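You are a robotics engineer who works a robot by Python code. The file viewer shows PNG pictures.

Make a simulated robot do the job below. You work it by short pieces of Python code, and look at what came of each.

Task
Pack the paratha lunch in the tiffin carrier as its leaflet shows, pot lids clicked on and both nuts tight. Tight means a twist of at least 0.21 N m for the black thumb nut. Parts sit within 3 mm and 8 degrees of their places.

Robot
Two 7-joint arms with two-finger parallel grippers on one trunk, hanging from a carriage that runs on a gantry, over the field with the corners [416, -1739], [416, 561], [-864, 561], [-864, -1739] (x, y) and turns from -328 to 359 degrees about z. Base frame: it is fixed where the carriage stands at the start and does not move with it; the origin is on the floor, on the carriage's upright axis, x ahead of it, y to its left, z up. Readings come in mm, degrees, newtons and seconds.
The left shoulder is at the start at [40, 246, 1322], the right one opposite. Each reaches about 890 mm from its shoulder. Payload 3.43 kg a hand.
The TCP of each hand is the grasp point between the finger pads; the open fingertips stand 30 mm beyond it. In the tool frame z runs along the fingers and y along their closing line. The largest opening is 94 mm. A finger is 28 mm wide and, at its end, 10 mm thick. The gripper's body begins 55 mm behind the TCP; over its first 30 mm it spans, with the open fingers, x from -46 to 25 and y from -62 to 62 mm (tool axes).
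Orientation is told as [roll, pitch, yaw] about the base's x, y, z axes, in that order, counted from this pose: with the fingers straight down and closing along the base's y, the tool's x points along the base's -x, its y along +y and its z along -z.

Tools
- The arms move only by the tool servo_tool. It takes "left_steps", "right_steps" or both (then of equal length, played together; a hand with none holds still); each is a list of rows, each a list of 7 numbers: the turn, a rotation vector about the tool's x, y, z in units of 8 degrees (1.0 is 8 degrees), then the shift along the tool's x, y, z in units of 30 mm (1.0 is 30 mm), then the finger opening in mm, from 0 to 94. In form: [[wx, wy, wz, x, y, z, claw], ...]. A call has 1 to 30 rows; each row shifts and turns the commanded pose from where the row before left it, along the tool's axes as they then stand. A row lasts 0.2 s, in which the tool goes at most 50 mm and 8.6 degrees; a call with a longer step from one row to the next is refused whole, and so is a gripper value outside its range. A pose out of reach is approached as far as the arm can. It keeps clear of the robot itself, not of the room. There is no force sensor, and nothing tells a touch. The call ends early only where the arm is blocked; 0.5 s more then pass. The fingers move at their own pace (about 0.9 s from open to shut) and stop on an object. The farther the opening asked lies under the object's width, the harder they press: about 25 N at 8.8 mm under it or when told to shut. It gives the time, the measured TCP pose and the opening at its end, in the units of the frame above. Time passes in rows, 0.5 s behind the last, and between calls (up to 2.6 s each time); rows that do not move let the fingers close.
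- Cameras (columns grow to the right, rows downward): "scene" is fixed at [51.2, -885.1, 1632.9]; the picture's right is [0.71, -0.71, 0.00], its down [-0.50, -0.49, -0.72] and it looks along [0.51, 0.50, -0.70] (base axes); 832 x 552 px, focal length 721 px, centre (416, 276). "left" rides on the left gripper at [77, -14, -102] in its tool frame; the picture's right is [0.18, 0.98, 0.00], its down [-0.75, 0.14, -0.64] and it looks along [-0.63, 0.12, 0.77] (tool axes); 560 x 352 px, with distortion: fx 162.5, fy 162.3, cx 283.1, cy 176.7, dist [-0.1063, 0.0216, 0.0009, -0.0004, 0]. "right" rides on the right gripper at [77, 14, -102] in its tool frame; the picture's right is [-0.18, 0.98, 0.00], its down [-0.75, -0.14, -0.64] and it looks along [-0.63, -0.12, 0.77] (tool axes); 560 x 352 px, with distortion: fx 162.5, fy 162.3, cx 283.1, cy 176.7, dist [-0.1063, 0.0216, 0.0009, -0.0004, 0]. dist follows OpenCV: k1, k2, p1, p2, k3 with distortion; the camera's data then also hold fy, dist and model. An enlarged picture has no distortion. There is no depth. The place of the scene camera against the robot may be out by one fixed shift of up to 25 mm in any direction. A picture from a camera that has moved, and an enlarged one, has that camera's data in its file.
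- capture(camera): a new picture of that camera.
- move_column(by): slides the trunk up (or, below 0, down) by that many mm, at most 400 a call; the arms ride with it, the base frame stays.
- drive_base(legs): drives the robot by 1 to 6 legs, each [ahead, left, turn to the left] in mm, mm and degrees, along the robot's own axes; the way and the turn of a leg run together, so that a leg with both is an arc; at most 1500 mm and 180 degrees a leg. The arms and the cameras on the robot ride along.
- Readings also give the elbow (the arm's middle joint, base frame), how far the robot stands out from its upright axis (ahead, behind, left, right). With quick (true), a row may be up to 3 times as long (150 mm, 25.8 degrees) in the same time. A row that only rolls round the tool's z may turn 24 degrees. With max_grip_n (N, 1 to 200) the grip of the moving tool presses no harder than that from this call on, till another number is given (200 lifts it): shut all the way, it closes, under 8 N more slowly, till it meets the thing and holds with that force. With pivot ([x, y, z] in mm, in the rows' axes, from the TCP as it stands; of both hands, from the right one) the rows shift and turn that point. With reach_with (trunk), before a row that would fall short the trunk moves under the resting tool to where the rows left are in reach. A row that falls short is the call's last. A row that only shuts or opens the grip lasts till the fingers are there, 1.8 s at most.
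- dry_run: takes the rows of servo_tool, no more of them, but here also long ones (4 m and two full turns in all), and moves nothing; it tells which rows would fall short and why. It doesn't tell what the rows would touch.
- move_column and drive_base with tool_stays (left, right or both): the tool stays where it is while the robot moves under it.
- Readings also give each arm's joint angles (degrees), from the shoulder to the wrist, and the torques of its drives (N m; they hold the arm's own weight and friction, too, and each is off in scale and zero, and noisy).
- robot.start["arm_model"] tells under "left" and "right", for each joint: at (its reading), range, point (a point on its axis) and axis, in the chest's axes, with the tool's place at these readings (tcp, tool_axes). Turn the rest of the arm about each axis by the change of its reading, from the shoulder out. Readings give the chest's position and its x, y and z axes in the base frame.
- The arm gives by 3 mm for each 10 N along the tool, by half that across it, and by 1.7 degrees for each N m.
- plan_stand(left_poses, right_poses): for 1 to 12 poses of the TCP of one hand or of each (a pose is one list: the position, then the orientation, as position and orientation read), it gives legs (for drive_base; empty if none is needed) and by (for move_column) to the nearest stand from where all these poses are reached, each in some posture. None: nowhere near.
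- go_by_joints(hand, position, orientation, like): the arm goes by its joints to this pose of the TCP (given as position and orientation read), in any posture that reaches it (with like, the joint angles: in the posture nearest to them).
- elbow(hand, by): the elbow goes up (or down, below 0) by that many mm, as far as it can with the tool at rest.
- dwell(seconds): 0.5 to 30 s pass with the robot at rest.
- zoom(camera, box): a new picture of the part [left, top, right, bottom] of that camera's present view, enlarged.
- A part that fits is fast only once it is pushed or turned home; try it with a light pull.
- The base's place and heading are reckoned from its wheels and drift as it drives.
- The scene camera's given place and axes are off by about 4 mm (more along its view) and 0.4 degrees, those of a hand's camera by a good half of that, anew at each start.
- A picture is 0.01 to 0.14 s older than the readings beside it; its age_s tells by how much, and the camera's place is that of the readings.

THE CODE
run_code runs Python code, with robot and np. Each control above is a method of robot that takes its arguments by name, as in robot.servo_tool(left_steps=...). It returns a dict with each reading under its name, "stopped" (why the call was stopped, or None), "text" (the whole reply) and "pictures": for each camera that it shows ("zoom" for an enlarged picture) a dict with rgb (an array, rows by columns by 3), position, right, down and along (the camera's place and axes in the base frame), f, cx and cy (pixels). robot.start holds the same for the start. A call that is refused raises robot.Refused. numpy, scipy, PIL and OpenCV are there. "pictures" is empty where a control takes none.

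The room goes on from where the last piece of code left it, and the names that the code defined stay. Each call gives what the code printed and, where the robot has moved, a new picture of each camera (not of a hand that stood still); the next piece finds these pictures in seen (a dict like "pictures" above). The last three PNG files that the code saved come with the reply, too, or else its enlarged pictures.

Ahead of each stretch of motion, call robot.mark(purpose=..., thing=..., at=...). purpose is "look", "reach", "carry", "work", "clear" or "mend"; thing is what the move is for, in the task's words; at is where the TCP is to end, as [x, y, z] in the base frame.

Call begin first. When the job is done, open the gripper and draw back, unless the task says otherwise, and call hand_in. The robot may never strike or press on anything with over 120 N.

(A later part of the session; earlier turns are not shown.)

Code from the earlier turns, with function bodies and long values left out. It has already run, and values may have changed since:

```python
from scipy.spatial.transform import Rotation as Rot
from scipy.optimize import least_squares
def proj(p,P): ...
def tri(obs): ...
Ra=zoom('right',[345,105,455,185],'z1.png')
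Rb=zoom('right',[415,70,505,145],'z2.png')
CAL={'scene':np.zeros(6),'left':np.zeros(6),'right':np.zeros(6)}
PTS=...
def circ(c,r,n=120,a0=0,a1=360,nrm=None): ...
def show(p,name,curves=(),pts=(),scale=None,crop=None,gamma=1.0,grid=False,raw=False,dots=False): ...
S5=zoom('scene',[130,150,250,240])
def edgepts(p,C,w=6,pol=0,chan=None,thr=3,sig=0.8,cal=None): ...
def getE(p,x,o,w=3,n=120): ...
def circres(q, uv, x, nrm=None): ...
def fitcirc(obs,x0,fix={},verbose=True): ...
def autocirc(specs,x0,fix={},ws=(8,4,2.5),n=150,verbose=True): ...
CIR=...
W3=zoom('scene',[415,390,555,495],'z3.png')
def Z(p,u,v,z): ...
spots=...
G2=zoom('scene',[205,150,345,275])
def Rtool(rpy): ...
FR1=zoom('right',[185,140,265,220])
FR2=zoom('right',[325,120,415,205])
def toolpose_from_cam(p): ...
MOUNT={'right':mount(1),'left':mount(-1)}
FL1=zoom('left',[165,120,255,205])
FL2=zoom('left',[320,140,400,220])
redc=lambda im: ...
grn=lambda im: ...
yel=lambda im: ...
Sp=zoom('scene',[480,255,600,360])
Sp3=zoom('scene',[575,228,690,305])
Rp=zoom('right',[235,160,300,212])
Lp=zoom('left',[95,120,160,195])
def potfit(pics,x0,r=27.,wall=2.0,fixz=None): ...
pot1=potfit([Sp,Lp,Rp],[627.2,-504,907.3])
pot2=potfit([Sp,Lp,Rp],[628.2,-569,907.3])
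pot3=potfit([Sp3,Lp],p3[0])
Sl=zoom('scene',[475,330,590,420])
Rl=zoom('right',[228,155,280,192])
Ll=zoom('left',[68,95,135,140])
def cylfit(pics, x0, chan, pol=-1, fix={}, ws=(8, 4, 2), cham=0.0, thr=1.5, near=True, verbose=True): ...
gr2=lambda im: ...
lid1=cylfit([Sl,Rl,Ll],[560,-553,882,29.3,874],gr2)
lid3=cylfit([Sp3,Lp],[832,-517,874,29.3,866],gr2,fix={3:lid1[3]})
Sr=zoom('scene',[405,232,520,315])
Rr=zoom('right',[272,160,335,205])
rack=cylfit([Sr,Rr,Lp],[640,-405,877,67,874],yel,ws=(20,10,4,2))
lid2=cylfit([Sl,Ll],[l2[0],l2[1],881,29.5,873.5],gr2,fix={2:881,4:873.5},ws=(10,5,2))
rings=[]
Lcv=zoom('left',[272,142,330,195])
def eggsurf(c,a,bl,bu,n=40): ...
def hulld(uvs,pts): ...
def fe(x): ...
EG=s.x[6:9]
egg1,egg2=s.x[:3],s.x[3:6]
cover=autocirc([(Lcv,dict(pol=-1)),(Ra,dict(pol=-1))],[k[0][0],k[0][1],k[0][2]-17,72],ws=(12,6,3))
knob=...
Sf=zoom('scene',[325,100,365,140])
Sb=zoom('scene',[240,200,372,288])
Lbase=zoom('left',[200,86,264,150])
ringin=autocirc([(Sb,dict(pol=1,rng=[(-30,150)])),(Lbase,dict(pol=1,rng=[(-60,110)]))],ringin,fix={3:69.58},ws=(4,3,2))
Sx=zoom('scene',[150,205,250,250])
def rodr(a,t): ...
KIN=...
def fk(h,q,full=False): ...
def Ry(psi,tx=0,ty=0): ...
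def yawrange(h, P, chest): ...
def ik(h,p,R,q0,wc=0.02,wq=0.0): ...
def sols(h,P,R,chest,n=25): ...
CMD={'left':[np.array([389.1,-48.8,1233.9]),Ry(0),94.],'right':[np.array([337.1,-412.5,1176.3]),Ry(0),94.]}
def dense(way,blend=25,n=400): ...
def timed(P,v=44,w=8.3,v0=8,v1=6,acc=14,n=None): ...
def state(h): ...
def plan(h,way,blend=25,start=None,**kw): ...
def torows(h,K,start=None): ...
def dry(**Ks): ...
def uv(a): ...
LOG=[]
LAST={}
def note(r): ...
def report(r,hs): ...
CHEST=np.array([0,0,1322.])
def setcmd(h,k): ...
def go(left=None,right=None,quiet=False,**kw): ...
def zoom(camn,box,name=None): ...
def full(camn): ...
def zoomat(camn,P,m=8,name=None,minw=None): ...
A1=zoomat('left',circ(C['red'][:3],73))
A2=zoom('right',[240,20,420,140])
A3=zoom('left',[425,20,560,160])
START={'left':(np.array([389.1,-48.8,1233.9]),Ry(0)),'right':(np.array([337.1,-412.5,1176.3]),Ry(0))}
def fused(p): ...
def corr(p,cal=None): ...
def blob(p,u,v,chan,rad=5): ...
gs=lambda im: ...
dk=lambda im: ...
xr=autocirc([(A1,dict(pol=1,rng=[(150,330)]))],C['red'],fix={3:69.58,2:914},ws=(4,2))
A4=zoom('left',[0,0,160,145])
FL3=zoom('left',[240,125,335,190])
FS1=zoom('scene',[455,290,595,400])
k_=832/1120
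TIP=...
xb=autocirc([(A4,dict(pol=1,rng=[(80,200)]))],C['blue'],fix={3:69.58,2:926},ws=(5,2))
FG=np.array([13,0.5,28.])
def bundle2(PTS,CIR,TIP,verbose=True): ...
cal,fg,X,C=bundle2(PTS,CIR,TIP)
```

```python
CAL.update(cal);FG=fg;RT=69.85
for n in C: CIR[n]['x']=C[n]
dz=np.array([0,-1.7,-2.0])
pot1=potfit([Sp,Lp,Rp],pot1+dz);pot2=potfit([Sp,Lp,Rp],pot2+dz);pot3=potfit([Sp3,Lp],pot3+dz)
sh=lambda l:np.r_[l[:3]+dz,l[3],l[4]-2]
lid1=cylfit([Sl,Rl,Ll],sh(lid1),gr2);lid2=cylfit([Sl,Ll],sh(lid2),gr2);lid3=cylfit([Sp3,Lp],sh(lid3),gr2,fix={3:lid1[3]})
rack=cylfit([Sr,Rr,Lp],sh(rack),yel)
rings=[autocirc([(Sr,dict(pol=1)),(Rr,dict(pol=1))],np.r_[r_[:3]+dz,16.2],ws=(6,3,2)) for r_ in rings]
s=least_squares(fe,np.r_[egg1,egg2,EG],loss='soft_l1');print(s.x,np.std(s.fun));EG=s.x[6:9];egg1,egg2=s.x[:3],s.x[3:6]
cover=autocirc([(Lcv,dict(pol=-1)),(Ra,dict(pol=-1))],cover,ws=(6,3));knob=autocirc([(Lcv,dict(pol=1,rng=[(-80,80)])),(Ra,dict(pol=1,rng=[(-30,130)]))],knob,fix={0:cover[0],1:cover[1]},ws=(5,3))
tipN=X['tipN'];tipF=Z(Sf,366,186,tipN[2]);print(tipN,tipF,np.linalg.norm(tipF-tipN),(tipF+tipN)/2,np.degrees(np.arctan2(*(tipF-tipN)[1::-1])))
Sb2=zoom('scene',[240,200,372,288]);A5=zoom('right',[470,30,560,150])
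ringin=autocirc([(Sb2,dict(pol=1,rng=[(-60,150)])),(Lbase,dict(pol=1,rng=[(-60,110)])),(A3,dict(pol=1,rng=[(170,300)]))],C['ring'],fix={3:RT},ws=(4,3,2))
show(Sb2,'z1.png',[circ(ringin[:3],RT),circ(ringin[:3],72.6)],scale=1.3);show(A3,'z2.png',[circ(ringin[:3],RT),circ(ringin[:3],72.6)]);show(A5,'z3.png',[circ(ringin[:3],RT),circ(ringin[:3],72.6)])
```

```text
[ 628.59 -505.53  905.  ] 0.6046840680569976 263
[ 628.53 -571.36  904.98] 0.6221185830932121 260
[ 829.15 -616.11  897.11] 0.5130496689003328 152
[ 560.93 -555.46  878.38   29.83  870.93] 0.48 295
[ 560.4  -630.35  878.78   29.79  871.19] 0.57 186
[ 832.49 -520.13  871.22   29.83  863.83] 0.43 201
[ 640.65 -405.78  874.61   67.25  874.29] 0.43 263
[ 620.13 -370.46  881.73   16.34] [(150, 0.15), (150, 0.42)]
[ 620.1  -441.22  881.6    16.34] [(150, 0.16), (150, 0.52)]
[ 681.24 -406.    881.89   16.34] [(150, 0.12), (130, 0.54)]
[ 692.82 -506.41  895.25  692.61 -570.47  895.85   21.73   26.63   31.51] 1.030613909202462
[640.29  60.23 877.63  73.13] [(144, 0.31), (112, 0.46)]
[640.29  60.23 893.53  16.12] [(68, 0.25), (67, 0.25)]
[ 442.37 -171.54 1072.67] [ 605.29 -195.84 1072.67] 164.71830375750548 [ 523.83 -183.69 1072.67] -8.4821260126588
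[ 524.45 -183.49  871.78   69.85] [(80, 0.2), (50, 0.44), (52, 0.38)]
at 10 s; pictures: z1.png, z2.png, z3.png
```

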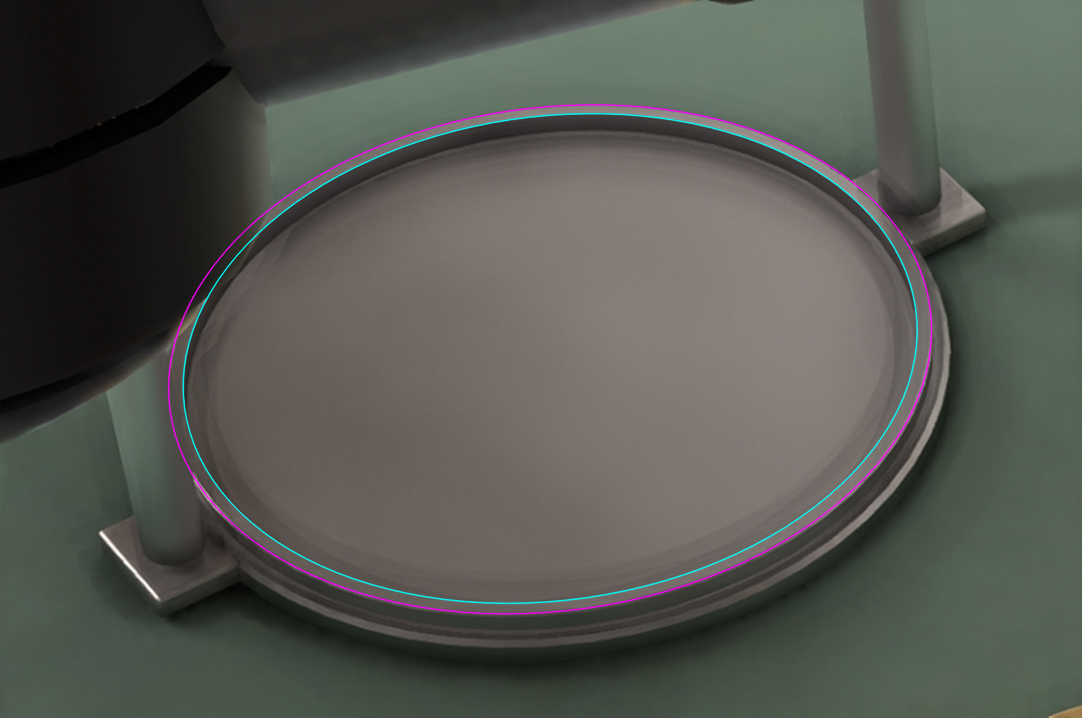

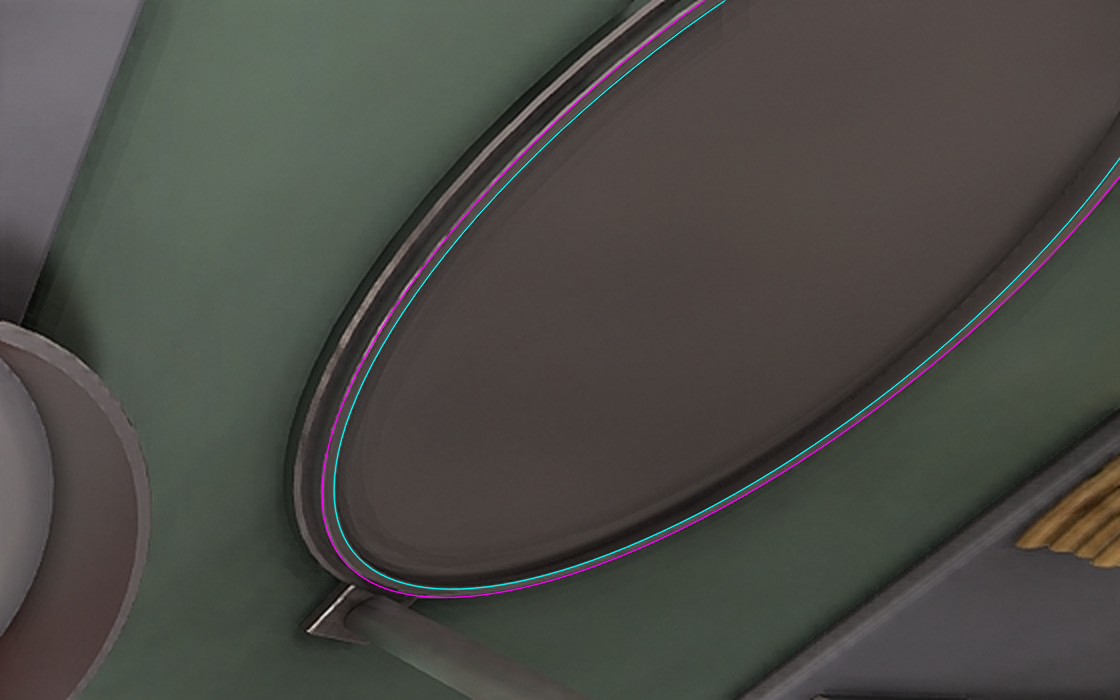

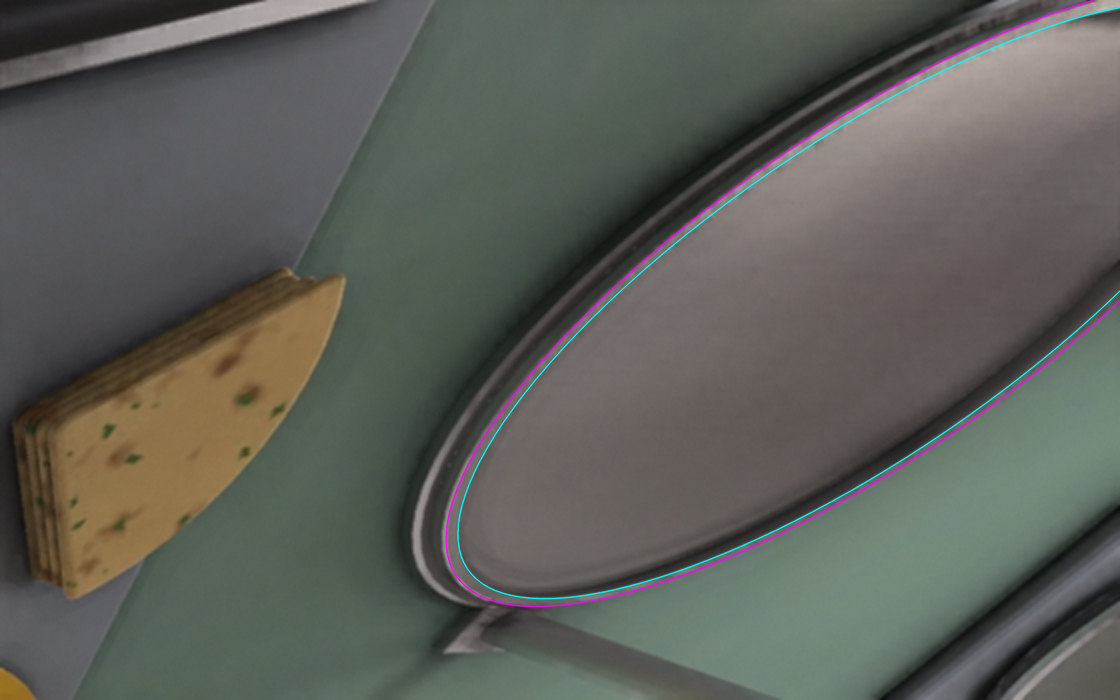

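```python
CC=np.array([524.3,-183.5]);AX=-8.45
g=C['red'][:2]+70.7*uv(AX+90)
def grip(h,w,n=1,**kw):
    k=state(h);k[6]=w;return go(**{h:np.repeat(k[None],n,0)},**kw)
robot.mark(purpose='reach',thing='red tier',at=[float(g[0]),float(g[1]),917])
K=plan('left',[(g[0],g[1],917,180+AX,26)]);k=K[-1].copy();k[6]=0
r=go(left=np.vstack([K,k]))
B1=zoom('left',[260,20,480,215]);show(B1,'z1.png',[circ(C['red'][:3],RT)],grid=50)
```

```text
left cmd [460.23  85.96 917.   171.55   0.     0.     0.  ] | read-cmd [-1.23  0.44 -0.9 ] [-0.11 -0.08 -0.15] w 3.6 
    fk-cmd [-2.16  0.2  -1.01] q [91.5, 17.9, -118.1, 94.8, -62.1, -0.8, -22.2] tq [18.54, -0.83, 5.62, -0.49, -0.08, 0.02, 0.02] chest [-1.0, 0.4, 1322.9]
at 11 s; pictures: scene, left, z1.png
```

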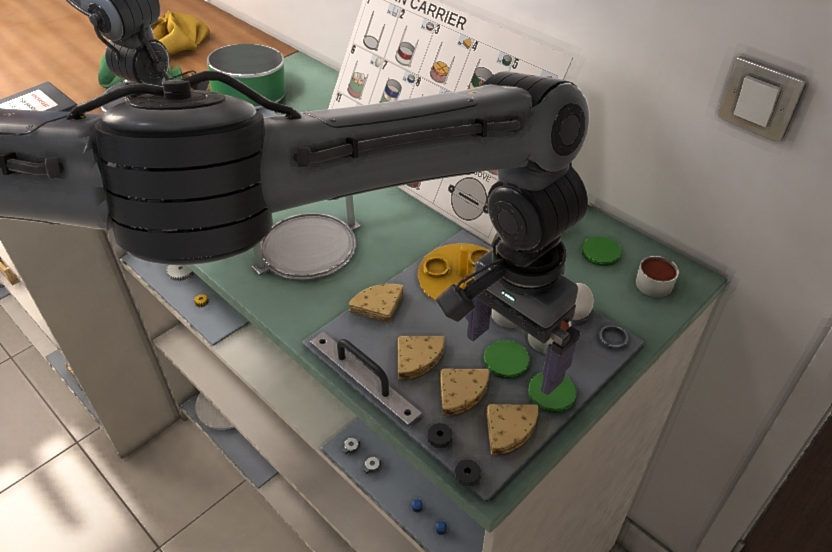

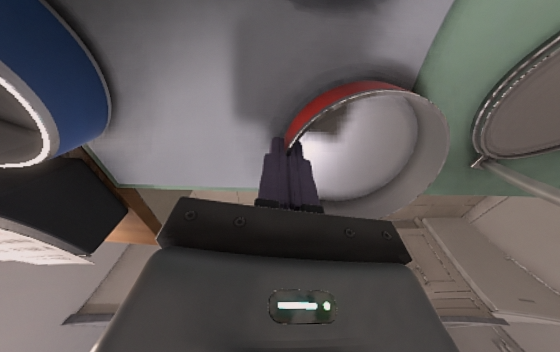

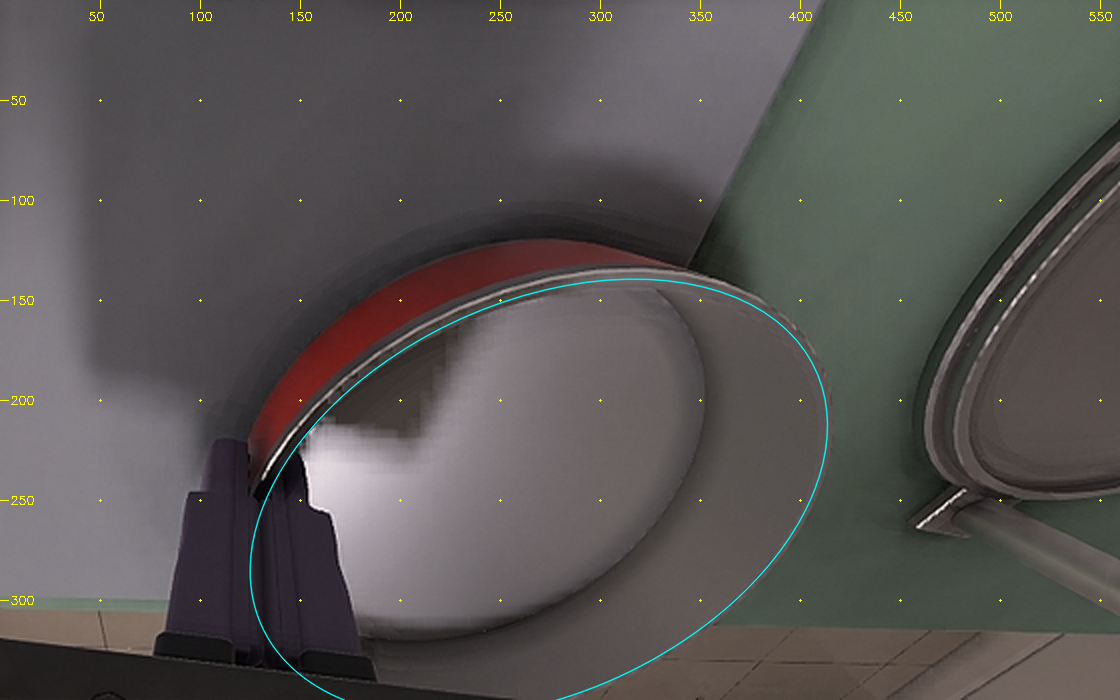

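```python
def intool(p,P): pos,R=corr(p)['tool'];return (np.asarray(P)-pos)@R
xr=autocirc([(B1,dict(pol=1,rng=[(200,330)]))],C['red'],fix={3:RT,2:912.2},ws=(5,3,2));print(intool(B1,xr[:3]))
n_=uv(AX+90)
tgt=CC+70.7*n_
ent=tgt+75*n_
robot.mark(purpose='carry',thing='red tier',at=[float(ent[0]),float(ent[1]),932])
e0=tgt+125*n_
K=plan('left',[(g[0],g[1],936,180+AX,0),(e0[0]-10,e0[1],934,180+AX,0),(ent[0],ent[1],932,180+AX,0)],blend=[14,45],v=32,acc=9)
r=go(left=K)
B2=zoom('left',[270,40,520,215]);B3=zoom('scene',[200,150,380,290])
pos,R=corr(B2)['tool'];c=pos+R@intool(B1,xr[:3]);print(c)
show(B2,'z1.png',[circ(c,RT),circ(ringin[:3],RT)],grid=50);show(B3,'z2.png',[circ(c,RT),circ(c-[0,0,36.2],73),circ(ringin[:3],RT)],grid=50)
```

```text
[450.4   15.61 912.2   69.85] [(4, 0.12)]
[ 2.08 71.28  4.38]
left cmd [545.71 -39.38 932.   171.55   0.     0.     0.  ] | read-cmd [ 0.99  1.28 -1.3 ] [ 0.4  -0.06 -0.05] w 3.6 
    fk-cmd [ 1.    2.12 -1.93] q [88.7, -9.0, -118.5, 54.0, -66.0, 14.9, -31.9] tq [21.87, -0.64, 4.81, -1.98, 0.15, 0.01, 0.02] chest [-1.1, 0.5, 1323.0]
[ 537.97 -109.06  926.2 ]
at 13 s; pictures: scene, left, z1.png, z2.png
```

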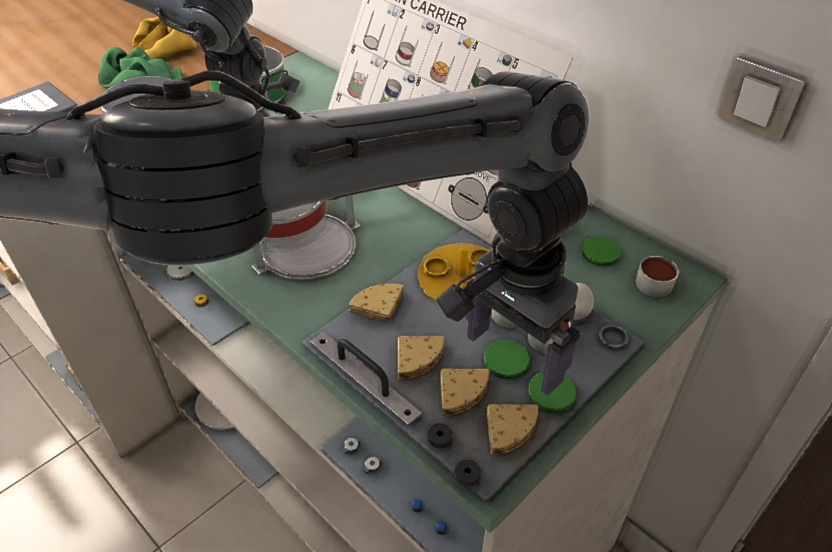

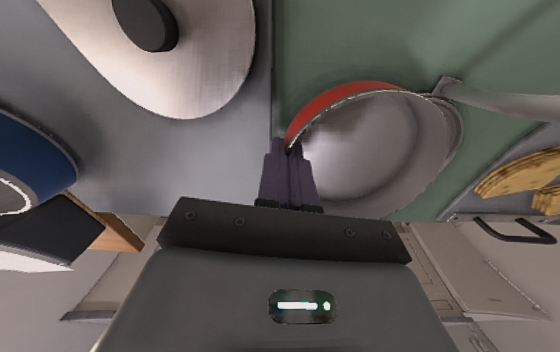

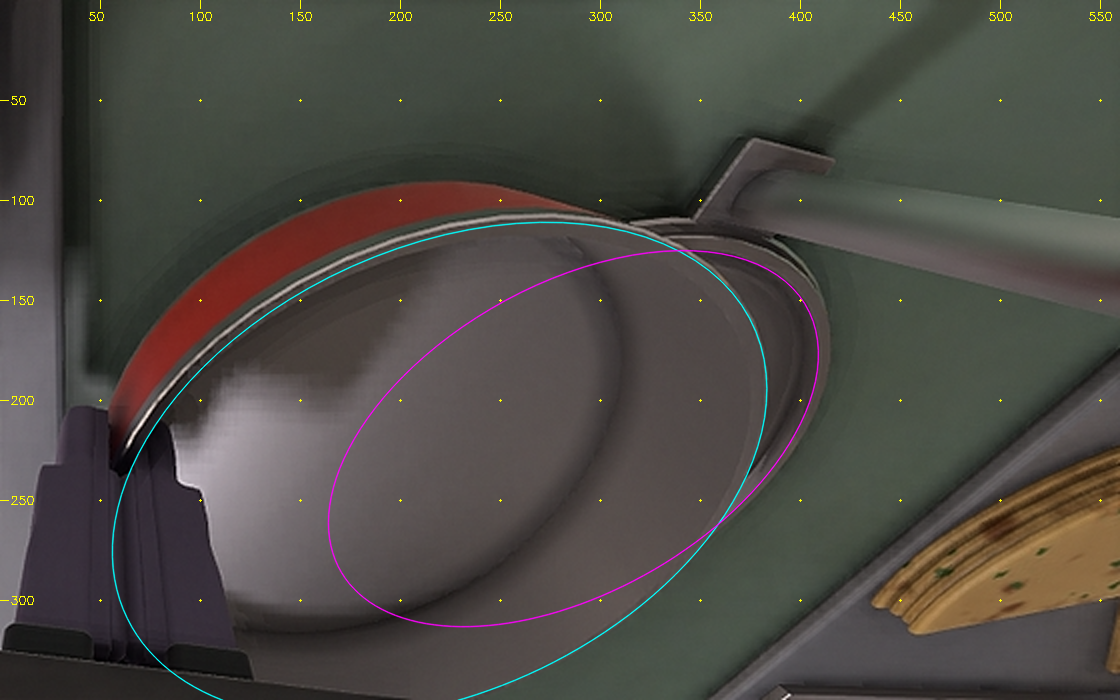

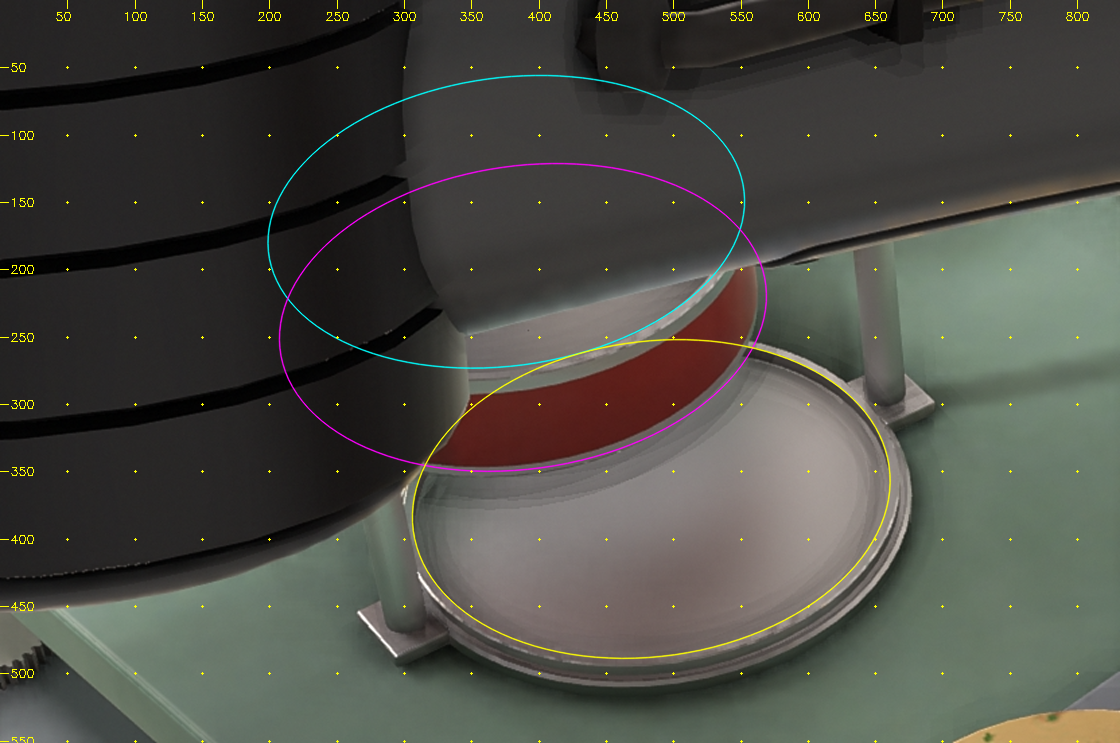

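```python
def Rtilt(t): return Rot.from_rotvec(np.radians([t[0],t[1],0])).as_matrix()
def bodyedges(p,x,M,w,n=120):
    """M: list of dict(z,r,side,chan,pol,thr); side 'near'/'far'/'all' or (a0,a1) about the camera azimuth"""
    q=corr(p);o_=q['position'];az=np.degrees(np.arctan2(o_[1]-x[1],o_[0]-x[0]));out=[];R=Rtilt(x[3:5])
    ang=np.linspace(0,360,n)
    for m in M:
        loc=circ([m.get('x',0),m.get('y',0),m['z']],m['r'],n);Cw=x[:3]+loc@R.T
        idx,uv_,N=edgepts(p,Cw,w,m.get('pol',0),m.get('chan'),m.get('thr',1.0),m.get('sig',0.8))
        a0,a1={'near':(-65,65),'far':(110,250),'all':(0,359.9)}.get(m['side'],m['side']) if isinstance(m['side'],str) else m['side']
        k=((ang[idx]-az-a0)%360)<=((a1-a0)%360)
        if 'mask' in p and k.any(): k&=p['mask'](uv_)
        if k.any(): out.append((q,loc[idx[k]],uv_[k],N[k]))
    return out
def bodyfit(pics,x0,M,free=(0,1,2,3,4),ws=(6,3,2),prior=None,verbose=True):
    x=np.array(x0,float);free=list(free);x00=x.copy()
    for w in ws:
        E=[e for p in pics for e in bodyedges(p,x,M[p['cam']] if isinstance(M,dict) else M,w)]
        def f(y,sep=False):
            z=x.copy();z[free]=y;R=Rtilt(z[3:5])
            r=[((proj(q,z[:3]+loc@R.T)-uv_)*N).sum(1) for q,loc,uv_,N in E]
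            if sep: return r
            if prior is not None: r.append(((z-x00)/np.array(prior))[free])
            return np.concatenate(r)
        s=least_squares(f,x[free],loss='cauchy',f_scale=0.7);x[free]=s.x
    if verbose: print(x,[(len(r),round(float(np.median(np.abs(r))),2)) for r in f(s.x,True)])
    return x
def bodycurves(x,M): R=Rtilt(x[3:5]);return [x[:3]+circ([m.get('x',0),m.get('y',0),m['z']],m['r'])@R.T for m in M]
rdc=lambda im:100*(im[...,0]-0.5*(im[...,1]+im[...,2]))/(im.mean(2)+20)
cr=C['red']
for nm,z0,pol in(('band top',906,1),('band bot',879,-1)):
    E=[getE(p,[cr[0],cr[1],z0,73],dict(pol=pol,chan=rdc,rng=[(az-55,az+55)]),9) for p,az in((S5,246),(Sx,246),(Rb,245),(A1,0))]
    print(nm);fitcirc([e for e in E if len(e[1])],[cr[0],cr[1],z0,73],fix={0:cr[0],1:cr[1]})
print('floor');fitcirc([getE(p,[cr[0],cr[1],876,RT],dict(pol=0,thr=1,rng=[(az+120,az+240)]),7) for p,az in((Rb,245),(A1,0))],[cr[0],cr[1],876,RT],fix={0:cr[0],1:cr[1],3:RT})
```

```text
band top
[449.84  16.02 907.01  73.12] rms 0.33
band bot
[449.84  16.02 879.73  73.39] rms 0.85
floor
[449.84  16.02 874.86  69.85] rms 2.64
at 13 s; pictures: none, as the robot has not moved
```

```python
def tierM(chan,hb): return [dict(z=-5.2,r=73.2,side='near',chan=chan,pol=1,thr=3),dict(z=-hb,r=73.2,side='near',chan=chan,pol=-1,thr=3),dict(z=0,r=RT,side='far',pol=1,thr=0.5,sig=1.2)]
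MR=tierM(rdc,32.5)
B4=zoom('right',[440,0,560,150])
xt=bodyfit([B2,B3],[536,-109,925,0,0],MR,ws=(8,5,3,2))
xt1=bodyfit([B2],xt,MR,ws=(3,2));xt0=bodyfit([B1],[*cr[:3],0,0],MR,ws=(6,3,2))
print('in tool',intool(B2,xt[:3]),intool(B2,xt1[:3]),intool(B1,xt0[:3]),'from cmd',xt[:3]-CMD['left'][0])
d=xt[:2]-CC;print('along rods',d@uv(AX),'across',d@n_)
show(B2,'z1.png',bodycurves(xt,MR),gamma=0.7);show(B3,'z2.png',bodycurves(xt,MR),crop=(280,150,720,520));show(B4,'z3.png',bodycurves(xt,MR)+[circ(ringin[:3],RT)])
```

```text
[ 535.81 -108.12  925.76    0.55   -0.3 ] [(29, 0.1), (32, 0.09), (6, 0.12), (26, 0.07), (31, 0.09), (1, 0.14)]
[ 535.78 -108.15  925.63    0.47   -0.39] [(29, 0.14), (32, 0.12), (6, 0.1)]
[448.24  16.67 912.07   0.13  -0.21] [(29, 0.09), (32, 0.13), (11, 0.08)]
in tool [-0.19 70.68  4.83] [-0.21 70.71  4.95] [-0.22 70.54  4.51] from cmd [ -9.9  -68.74  -6.24]
along rods 0.3065408535229578 across 76.24961757548873
at 13 s; pictures: z1.png, z2.png, z3.png
```

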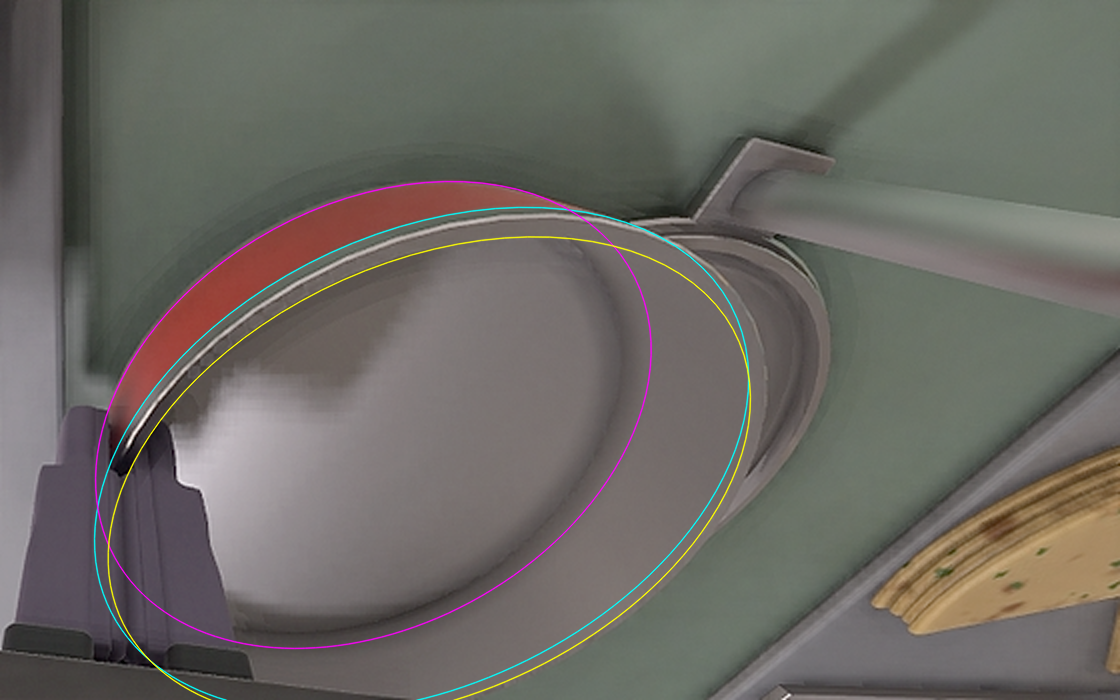

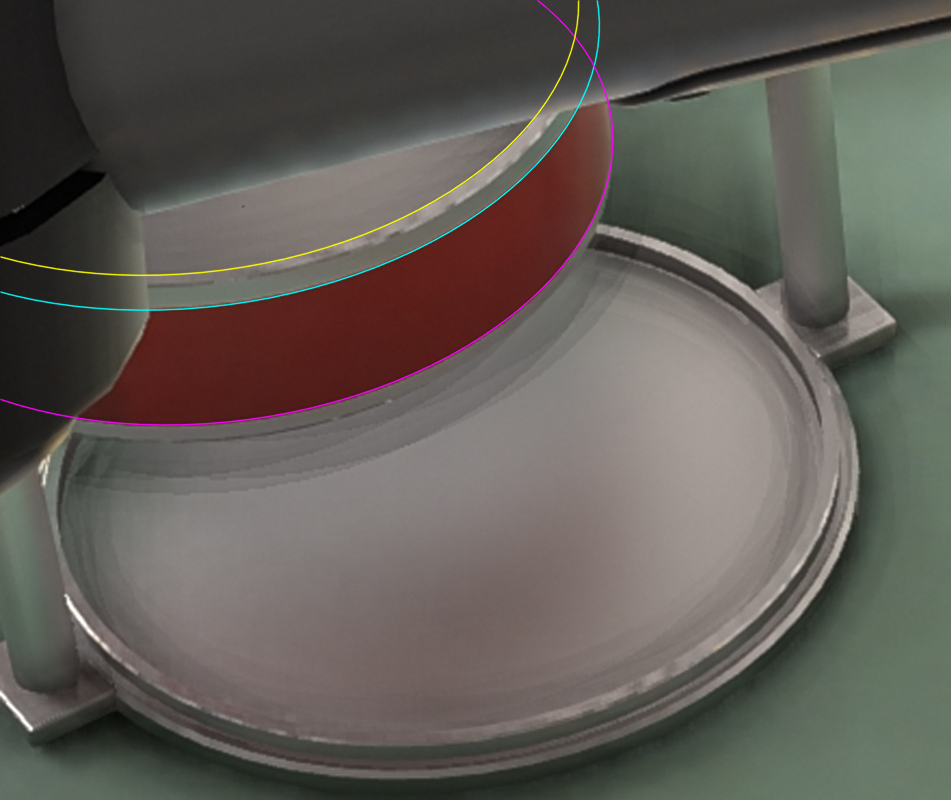

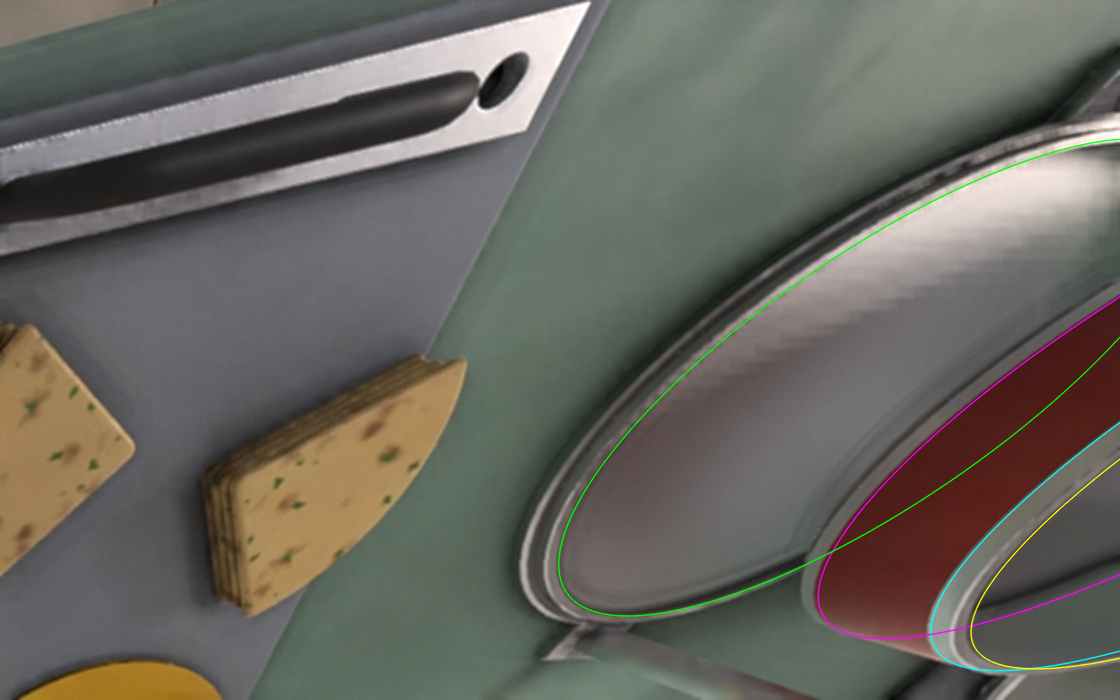

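```python
p=CMD['left'][0].copy();t=p[:2]-(xt[:2]-CC)
K=plan('left',[(t[0],t[1],930,180+AX,0),(t[0],t[1],923,180+AX,0)],blend=4,v=25,acc=7,v0=6,v1=3)
K2=np.vstack([K,K[-1]-[0,0,10,0,0,0,0]]);dry(left=K2)
robot.mark(purpose='carry',thing='red tier',at=[float(t[0]),float(t[1]),914])
r=go(left=K)
def look_tier(x0,M,show_=True):
    a=zoom('left',[270,40,520,215]);b=zoom('scene',[230,170,380,290]);c=zoom('right',[470,20,560,150])
    x=bodyfit([a,b,c],x0,M,ws=(6,3,2));print('off centre',x[:2]-CC)
    if show_: show(a,'z1.png',bodycurves(x,M),gamma=0.7);show(b,'z2.png',bodycurves(x,M)+[circ(ringin[:3],RT)]);show(c,'z3.png',bodycurves(x,M)+[circ(ringin[:3],RT)])
    return x
xt=look_tier([*CC,916.8,0.5,-0.3],MR)
```

```text
left hand would fall short: row 7 (row 7: joint 2 at its end (1 is at the shoulder); short by 8.0 mm and 0.0 degrees; another posture of the arm reaches the last pose; with reach_with the robot looks for a place from which the rows are in reach)
left cmd [ 534.2  -114.76  923.    171.55    0.      0.      0.  ] | read-cmd [-2.2   3.26  2.  ] [-0.1   0.01 -0.15] w 3.6 
    fk-cmd [-1.94  2.86  0.81] q [85.0, -23.3, -122.1, 37.0, -66.8, 20.6, -32.5] tq [20.08, -2.3, 3.22, -2.38, 0.08, 0.21, -0.09] chest [-1.0, 0.4, 1323.0]
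[ 522.05 -182.09  919.56   -0.04    0.2 ] [(27, 0.43), (31, 0.29), (9, 0.25), (37, 0.49), (42, 0.57), (9, 0.45), (33, 0.52), (41, 0.4), (15, 0.09)]
off centre [-2.25  1.41]
at 15 s; pictures: scene, left, z1.png, z2.png, z3.png
```

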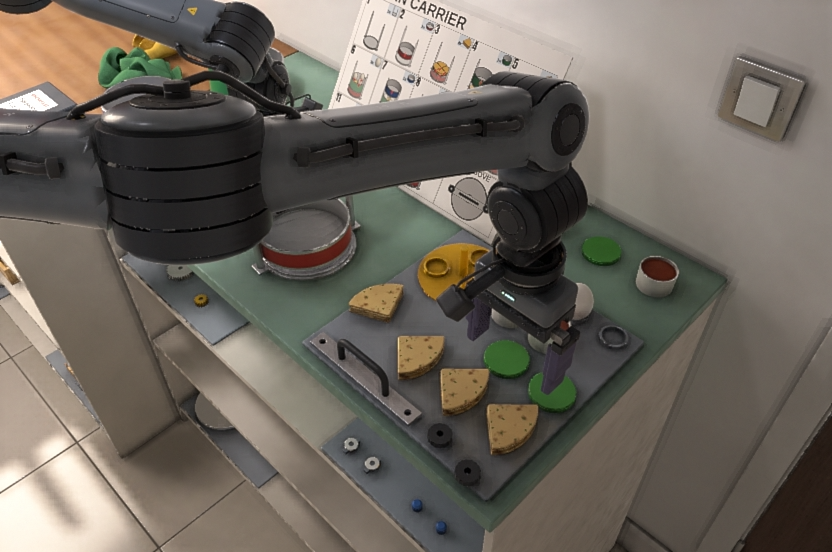

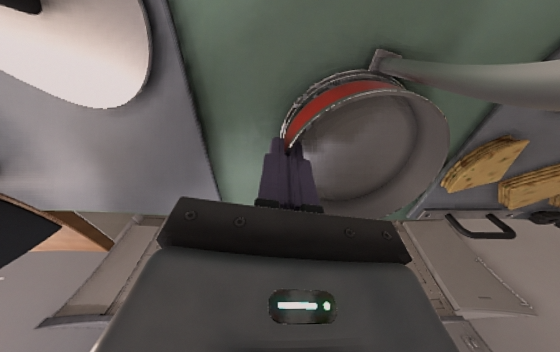

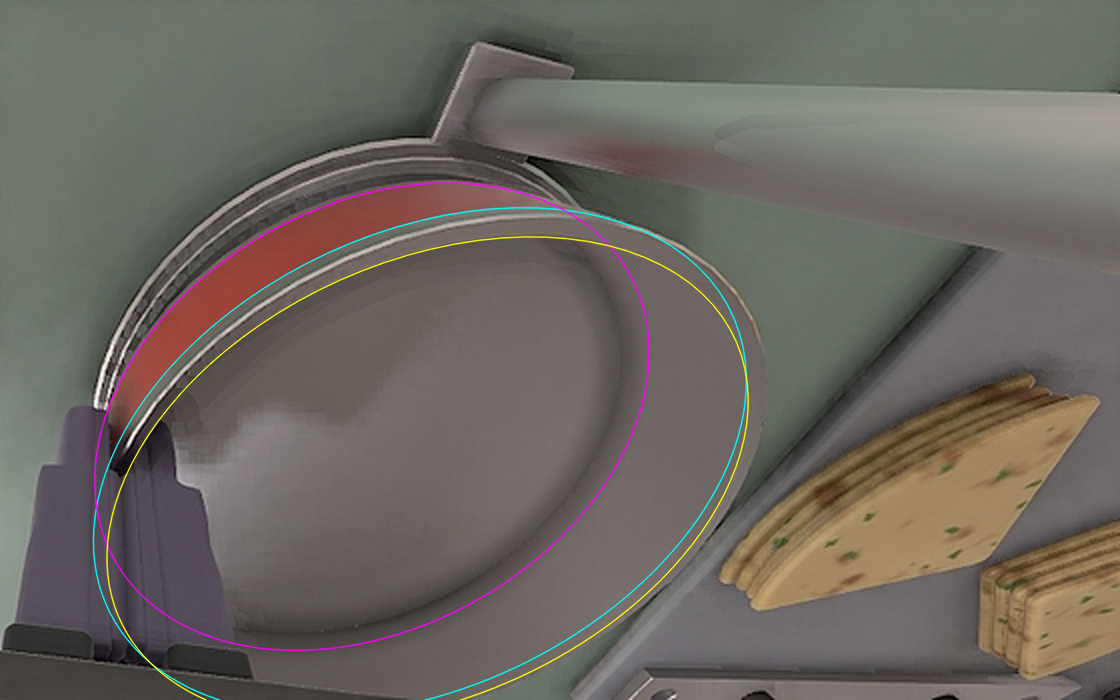

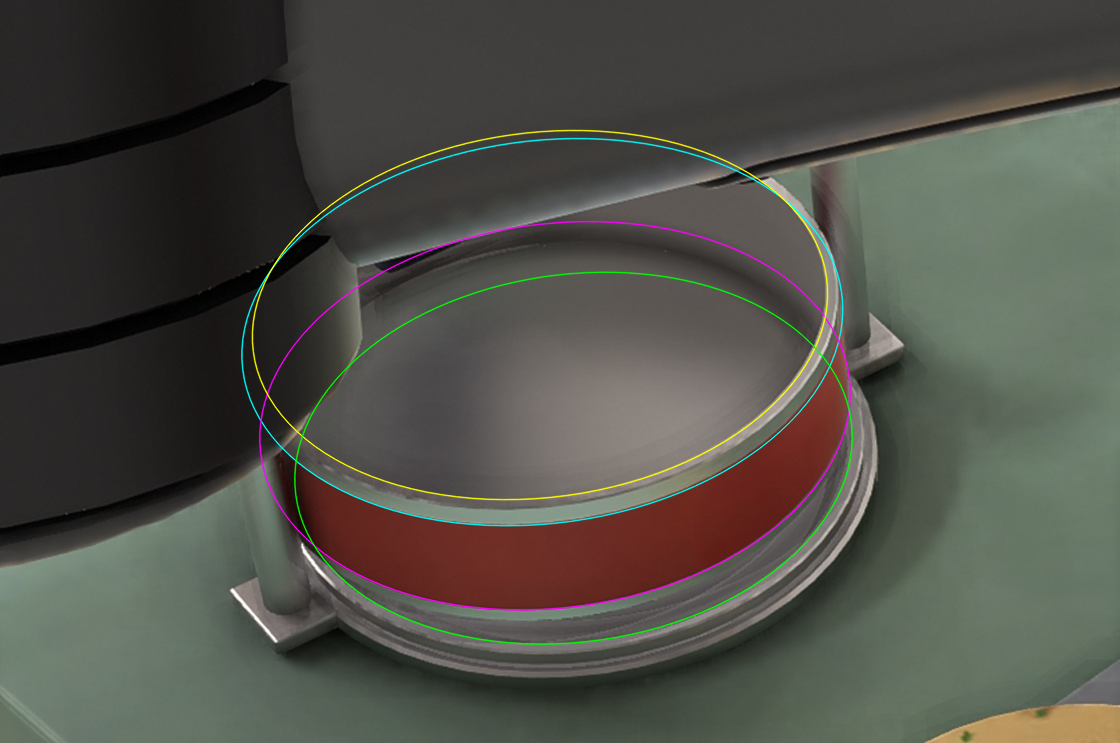

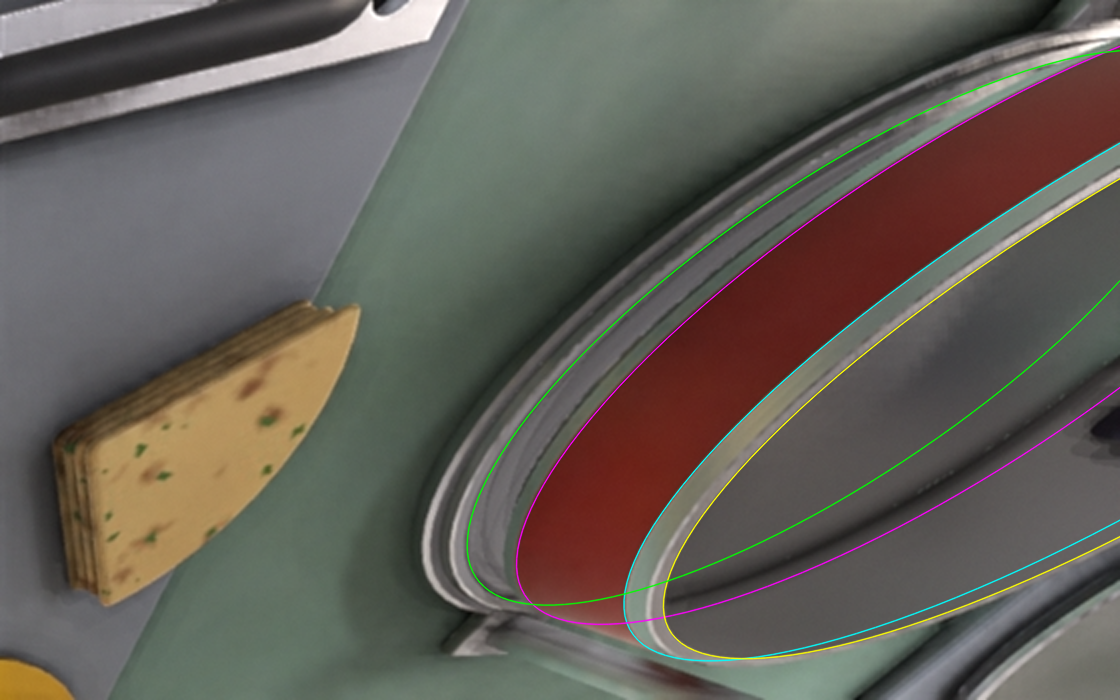

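```python
print(r['text'])
qL=np.array(LAST['left_joint angles']);tg=np.r_[CMD['left'][0][:2],913]
def selfmotion(h,P,R,chest,q0,j,vals):
    lo,hi=KIN[h]['lim'].T;q=np.array(q0,float)
    for v_ in vals:
        def f(qq):
            pp,RR=fk(h,qq);return np.r_[(pp+chest-P)/200,Rot.from_matrix(RR@R.T).as_rotvec(),0.3*np.radians(qq[j]-v_)]
        s=least_squares(f,q);q=s.x;print(np.round(q),round(float(np.linalg.norm(s.fun[:6])*200),1),np.round(fk(h,q,True)[2][3]+chest))
for cz in(1322,1230):
    print(cz);selfmotion('left',tg,CMD['left'][1],np.array([0,0,cz]),qL,2,[-150,-135,-122,-105,-90,-75])
```

```text
time_s: 15.1
left_position: [532.0, -111.5, 925.0]
left_orientation: [0.1, 0.0, 171.4]
left_width: 3.6
left_joint angles: [85.0, -23.3, -122.1, 37.0, -66.8, 20.6, -32.5]
left_joint torques: [20.08, -2.3, 3.22, -2.38, 0.08, 0.21, -0.09]
left_elbow: [338.9, 86.9, 1279.0]
right_position: [482.1, -619.4, 1028.8]
right_orientation: [0.3, -0.1, -0.2]
right_width: 93.8
right_joint angles: [105.8, 64.1, -123.6, 61.7, -76.0, 15.4, 87.7]
right_joint torques: [15.08, -4.53, 6.03, -2.92, -0.08, 0.03, 0.02]
right_elbow: [206.9, -540.9, 1351.4]
left joints allow a turn about the tool's z of: [150.0, -210.0]
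trunk travel left (down, up): [-475.0, 306.0]
robot x, y, heading: [-2.6, 1.2, -0.3]
stands out: [637.0, 94.0, 321.0, 682.0]
chest position: [-1.0, 0.4, 1323.0]
chest axes: [[1.0, 0.0, 0.0], [0.0, 1.0, -0.0001], [0.0, 0.0001, 1.0]]
1322
[  95.  -28. -150.   49.  -37.   39.   -3.] 0.0 [ 333.   73. 1319.]
[  88.  -26. -135.   39.  -57.   31.  -23.] 0.0 [ 334.   78. 1287.]
[  81.  -27. -122.   28.  -69.   20.  -38.] 0.0 [ 325.   70. 1261.]
[  76.  -30. -105.   13.  -76.    5.  -53.] 1.3 [ 307.   50. 1246.]
[ 74. -30. -90.   9. -77. -10. -61.] 2.4 [ 308.   50. 1246.]
[ 73. -30. -75.   5. -76. -24. -69.] 1.8 [ 309.   52. 1249.]
1230
[ 112.  -27. -150.   62.  -27.   45.    8.] 0.0 [ 323.   78. 1315.]
[ 104.  -23. -135.   56.  -51.   38.  -12.] 0.0 [ 340.   95. 1285.]
[  97.  -21. -122.   48.  -67.   28.  -26.] 0.0 [ 347.  100. 1253.]
[  90.  -21. -105.   38.  -80.   11.  -38.] 0.0 [ 347.   99. 1220.]
[ 84. -21. -90.  31. -87.  -4. -46.] 0.0 [ 343.   95. 1200.]
[ 80. -22. -75.  26. -90. -21. -52.] 0.0 [ 340.   91. 1187.]
at 15 s; pictures: none, as the robot has not moved
```

```python
def dry(quiet=False,**Ks):
    Ks={h:np.array(K) for h,K in Ks.items() if K is not None};n=max(len(K) for K in Ks.values())
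    if n>30:
        idx=np.unique(np.round(np.linspace(0,n-1,30)).astype(int));Ks={h:K[np.minimum(idx,len(K)-1)] for h,K in Ks.items()}
    else: Ks={h:np.vstack([K,np.repeat(K[-1:],n-len(K),0)]) for h,K in Ks.items()}
    r=robot.dry_run(**{h+'_steps':torows(h,K) for h,K in Ks.items()})
    ok='every row is in reach' in r['text'] and 'short' not in r['text']
    if not(quiet and ok): print(r['text'])
    return ok
_go=go
def go(left=None,right=None,force=False,**kw):
    if not force and not dry(quiet=True,left=left,right=right): raise RuntimeError('out of reach')
    return _go(left=left,right=right,**kw)
for az in(105,110,115):
    t=CC+70.7*uv(az);print(az,t);selfmotion('left',np.r_[t,912],Ry(az+90),np.array([0,0,1322]),qL,2,[-122])
azs=np.linspace(AX+90,112,6)[1:]
K=np.array([np.r_[CC+70.7*uv(a),z,a+90,0,0,0] for a,z in zip(azs,[924,924,923.5,923,922])])
dry(left=np.vstack([K,K[-1]-[0,0,11,0,0,0,0]]))
```

```text
105 [ 506.   -115.21]
[  86.  -21. -122.   48.  -64.   17.   -2.] 0.0 [ 346.  102. 1285.]
110 [ 500.12 -117.06]
[  87.  -20. -122.   50.  -64.   17.    5.] 0.0 [ 347.  104. 1288.]
115 [ 494.42 -119.42]
[  87.  -20. -122.   51.  -63.   17.   11.] 0.0 [ 348.  105. 1290.]
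every row is in reach
at 15 s; pictures: scene
```

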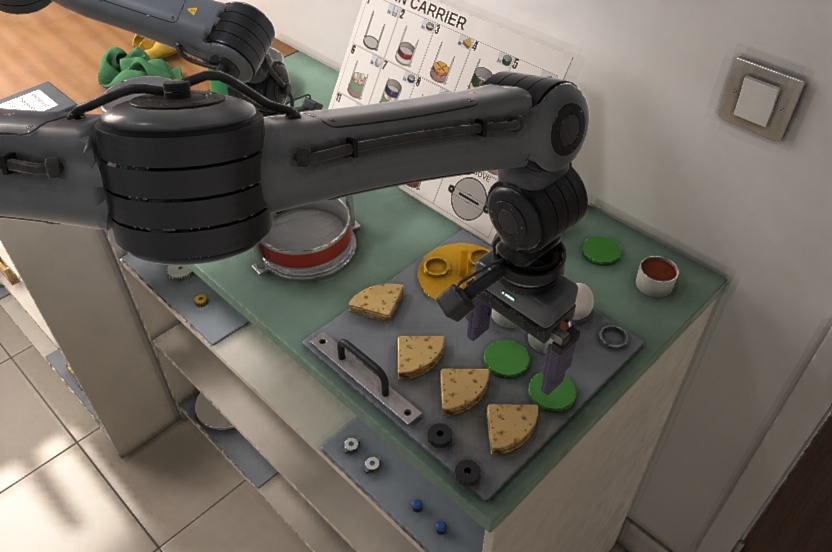

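```python
t=CC+70.7*uv(112)
robot.mark(purpose='carry',thing='red tier',at=[float(t[0]),float(t[1]),914])
r=go(left=K)
xt=look_tier([*CC,916.5,0.3,0.2],MR)
```

```text
left cmd [ 497.82 -117.95  922.    202.      0.      0.      0.  ] | read-cmd [-1.82  1.85  2.3 ] [-0.24 -0.2  -0.1 ] w 3.6 
    fk-cmd [-2.15  2.18  1.67] q [82.8, -17.0, -109.0, 49.3, -72.4, 5.5, 0.3] tq [19.41, -2.73, 4.72, -1.15, 0.0, 0.06, -0.04] chest [-1.1, 0.6, 1323.0]
[ 522.29 -181.67  919.25   -0.17    0.15] [(28, 0.47), (30, 0.47), (21, 0.59), (37, 0.4), (43, 0.55), (12, 0.7), (33, 0.38), (41, 0.3), (15, 0.16)]
off centre [-2.01  1.83]
at 16 s; pictures: scene, left, z1.png, z2.png, z3.png
```

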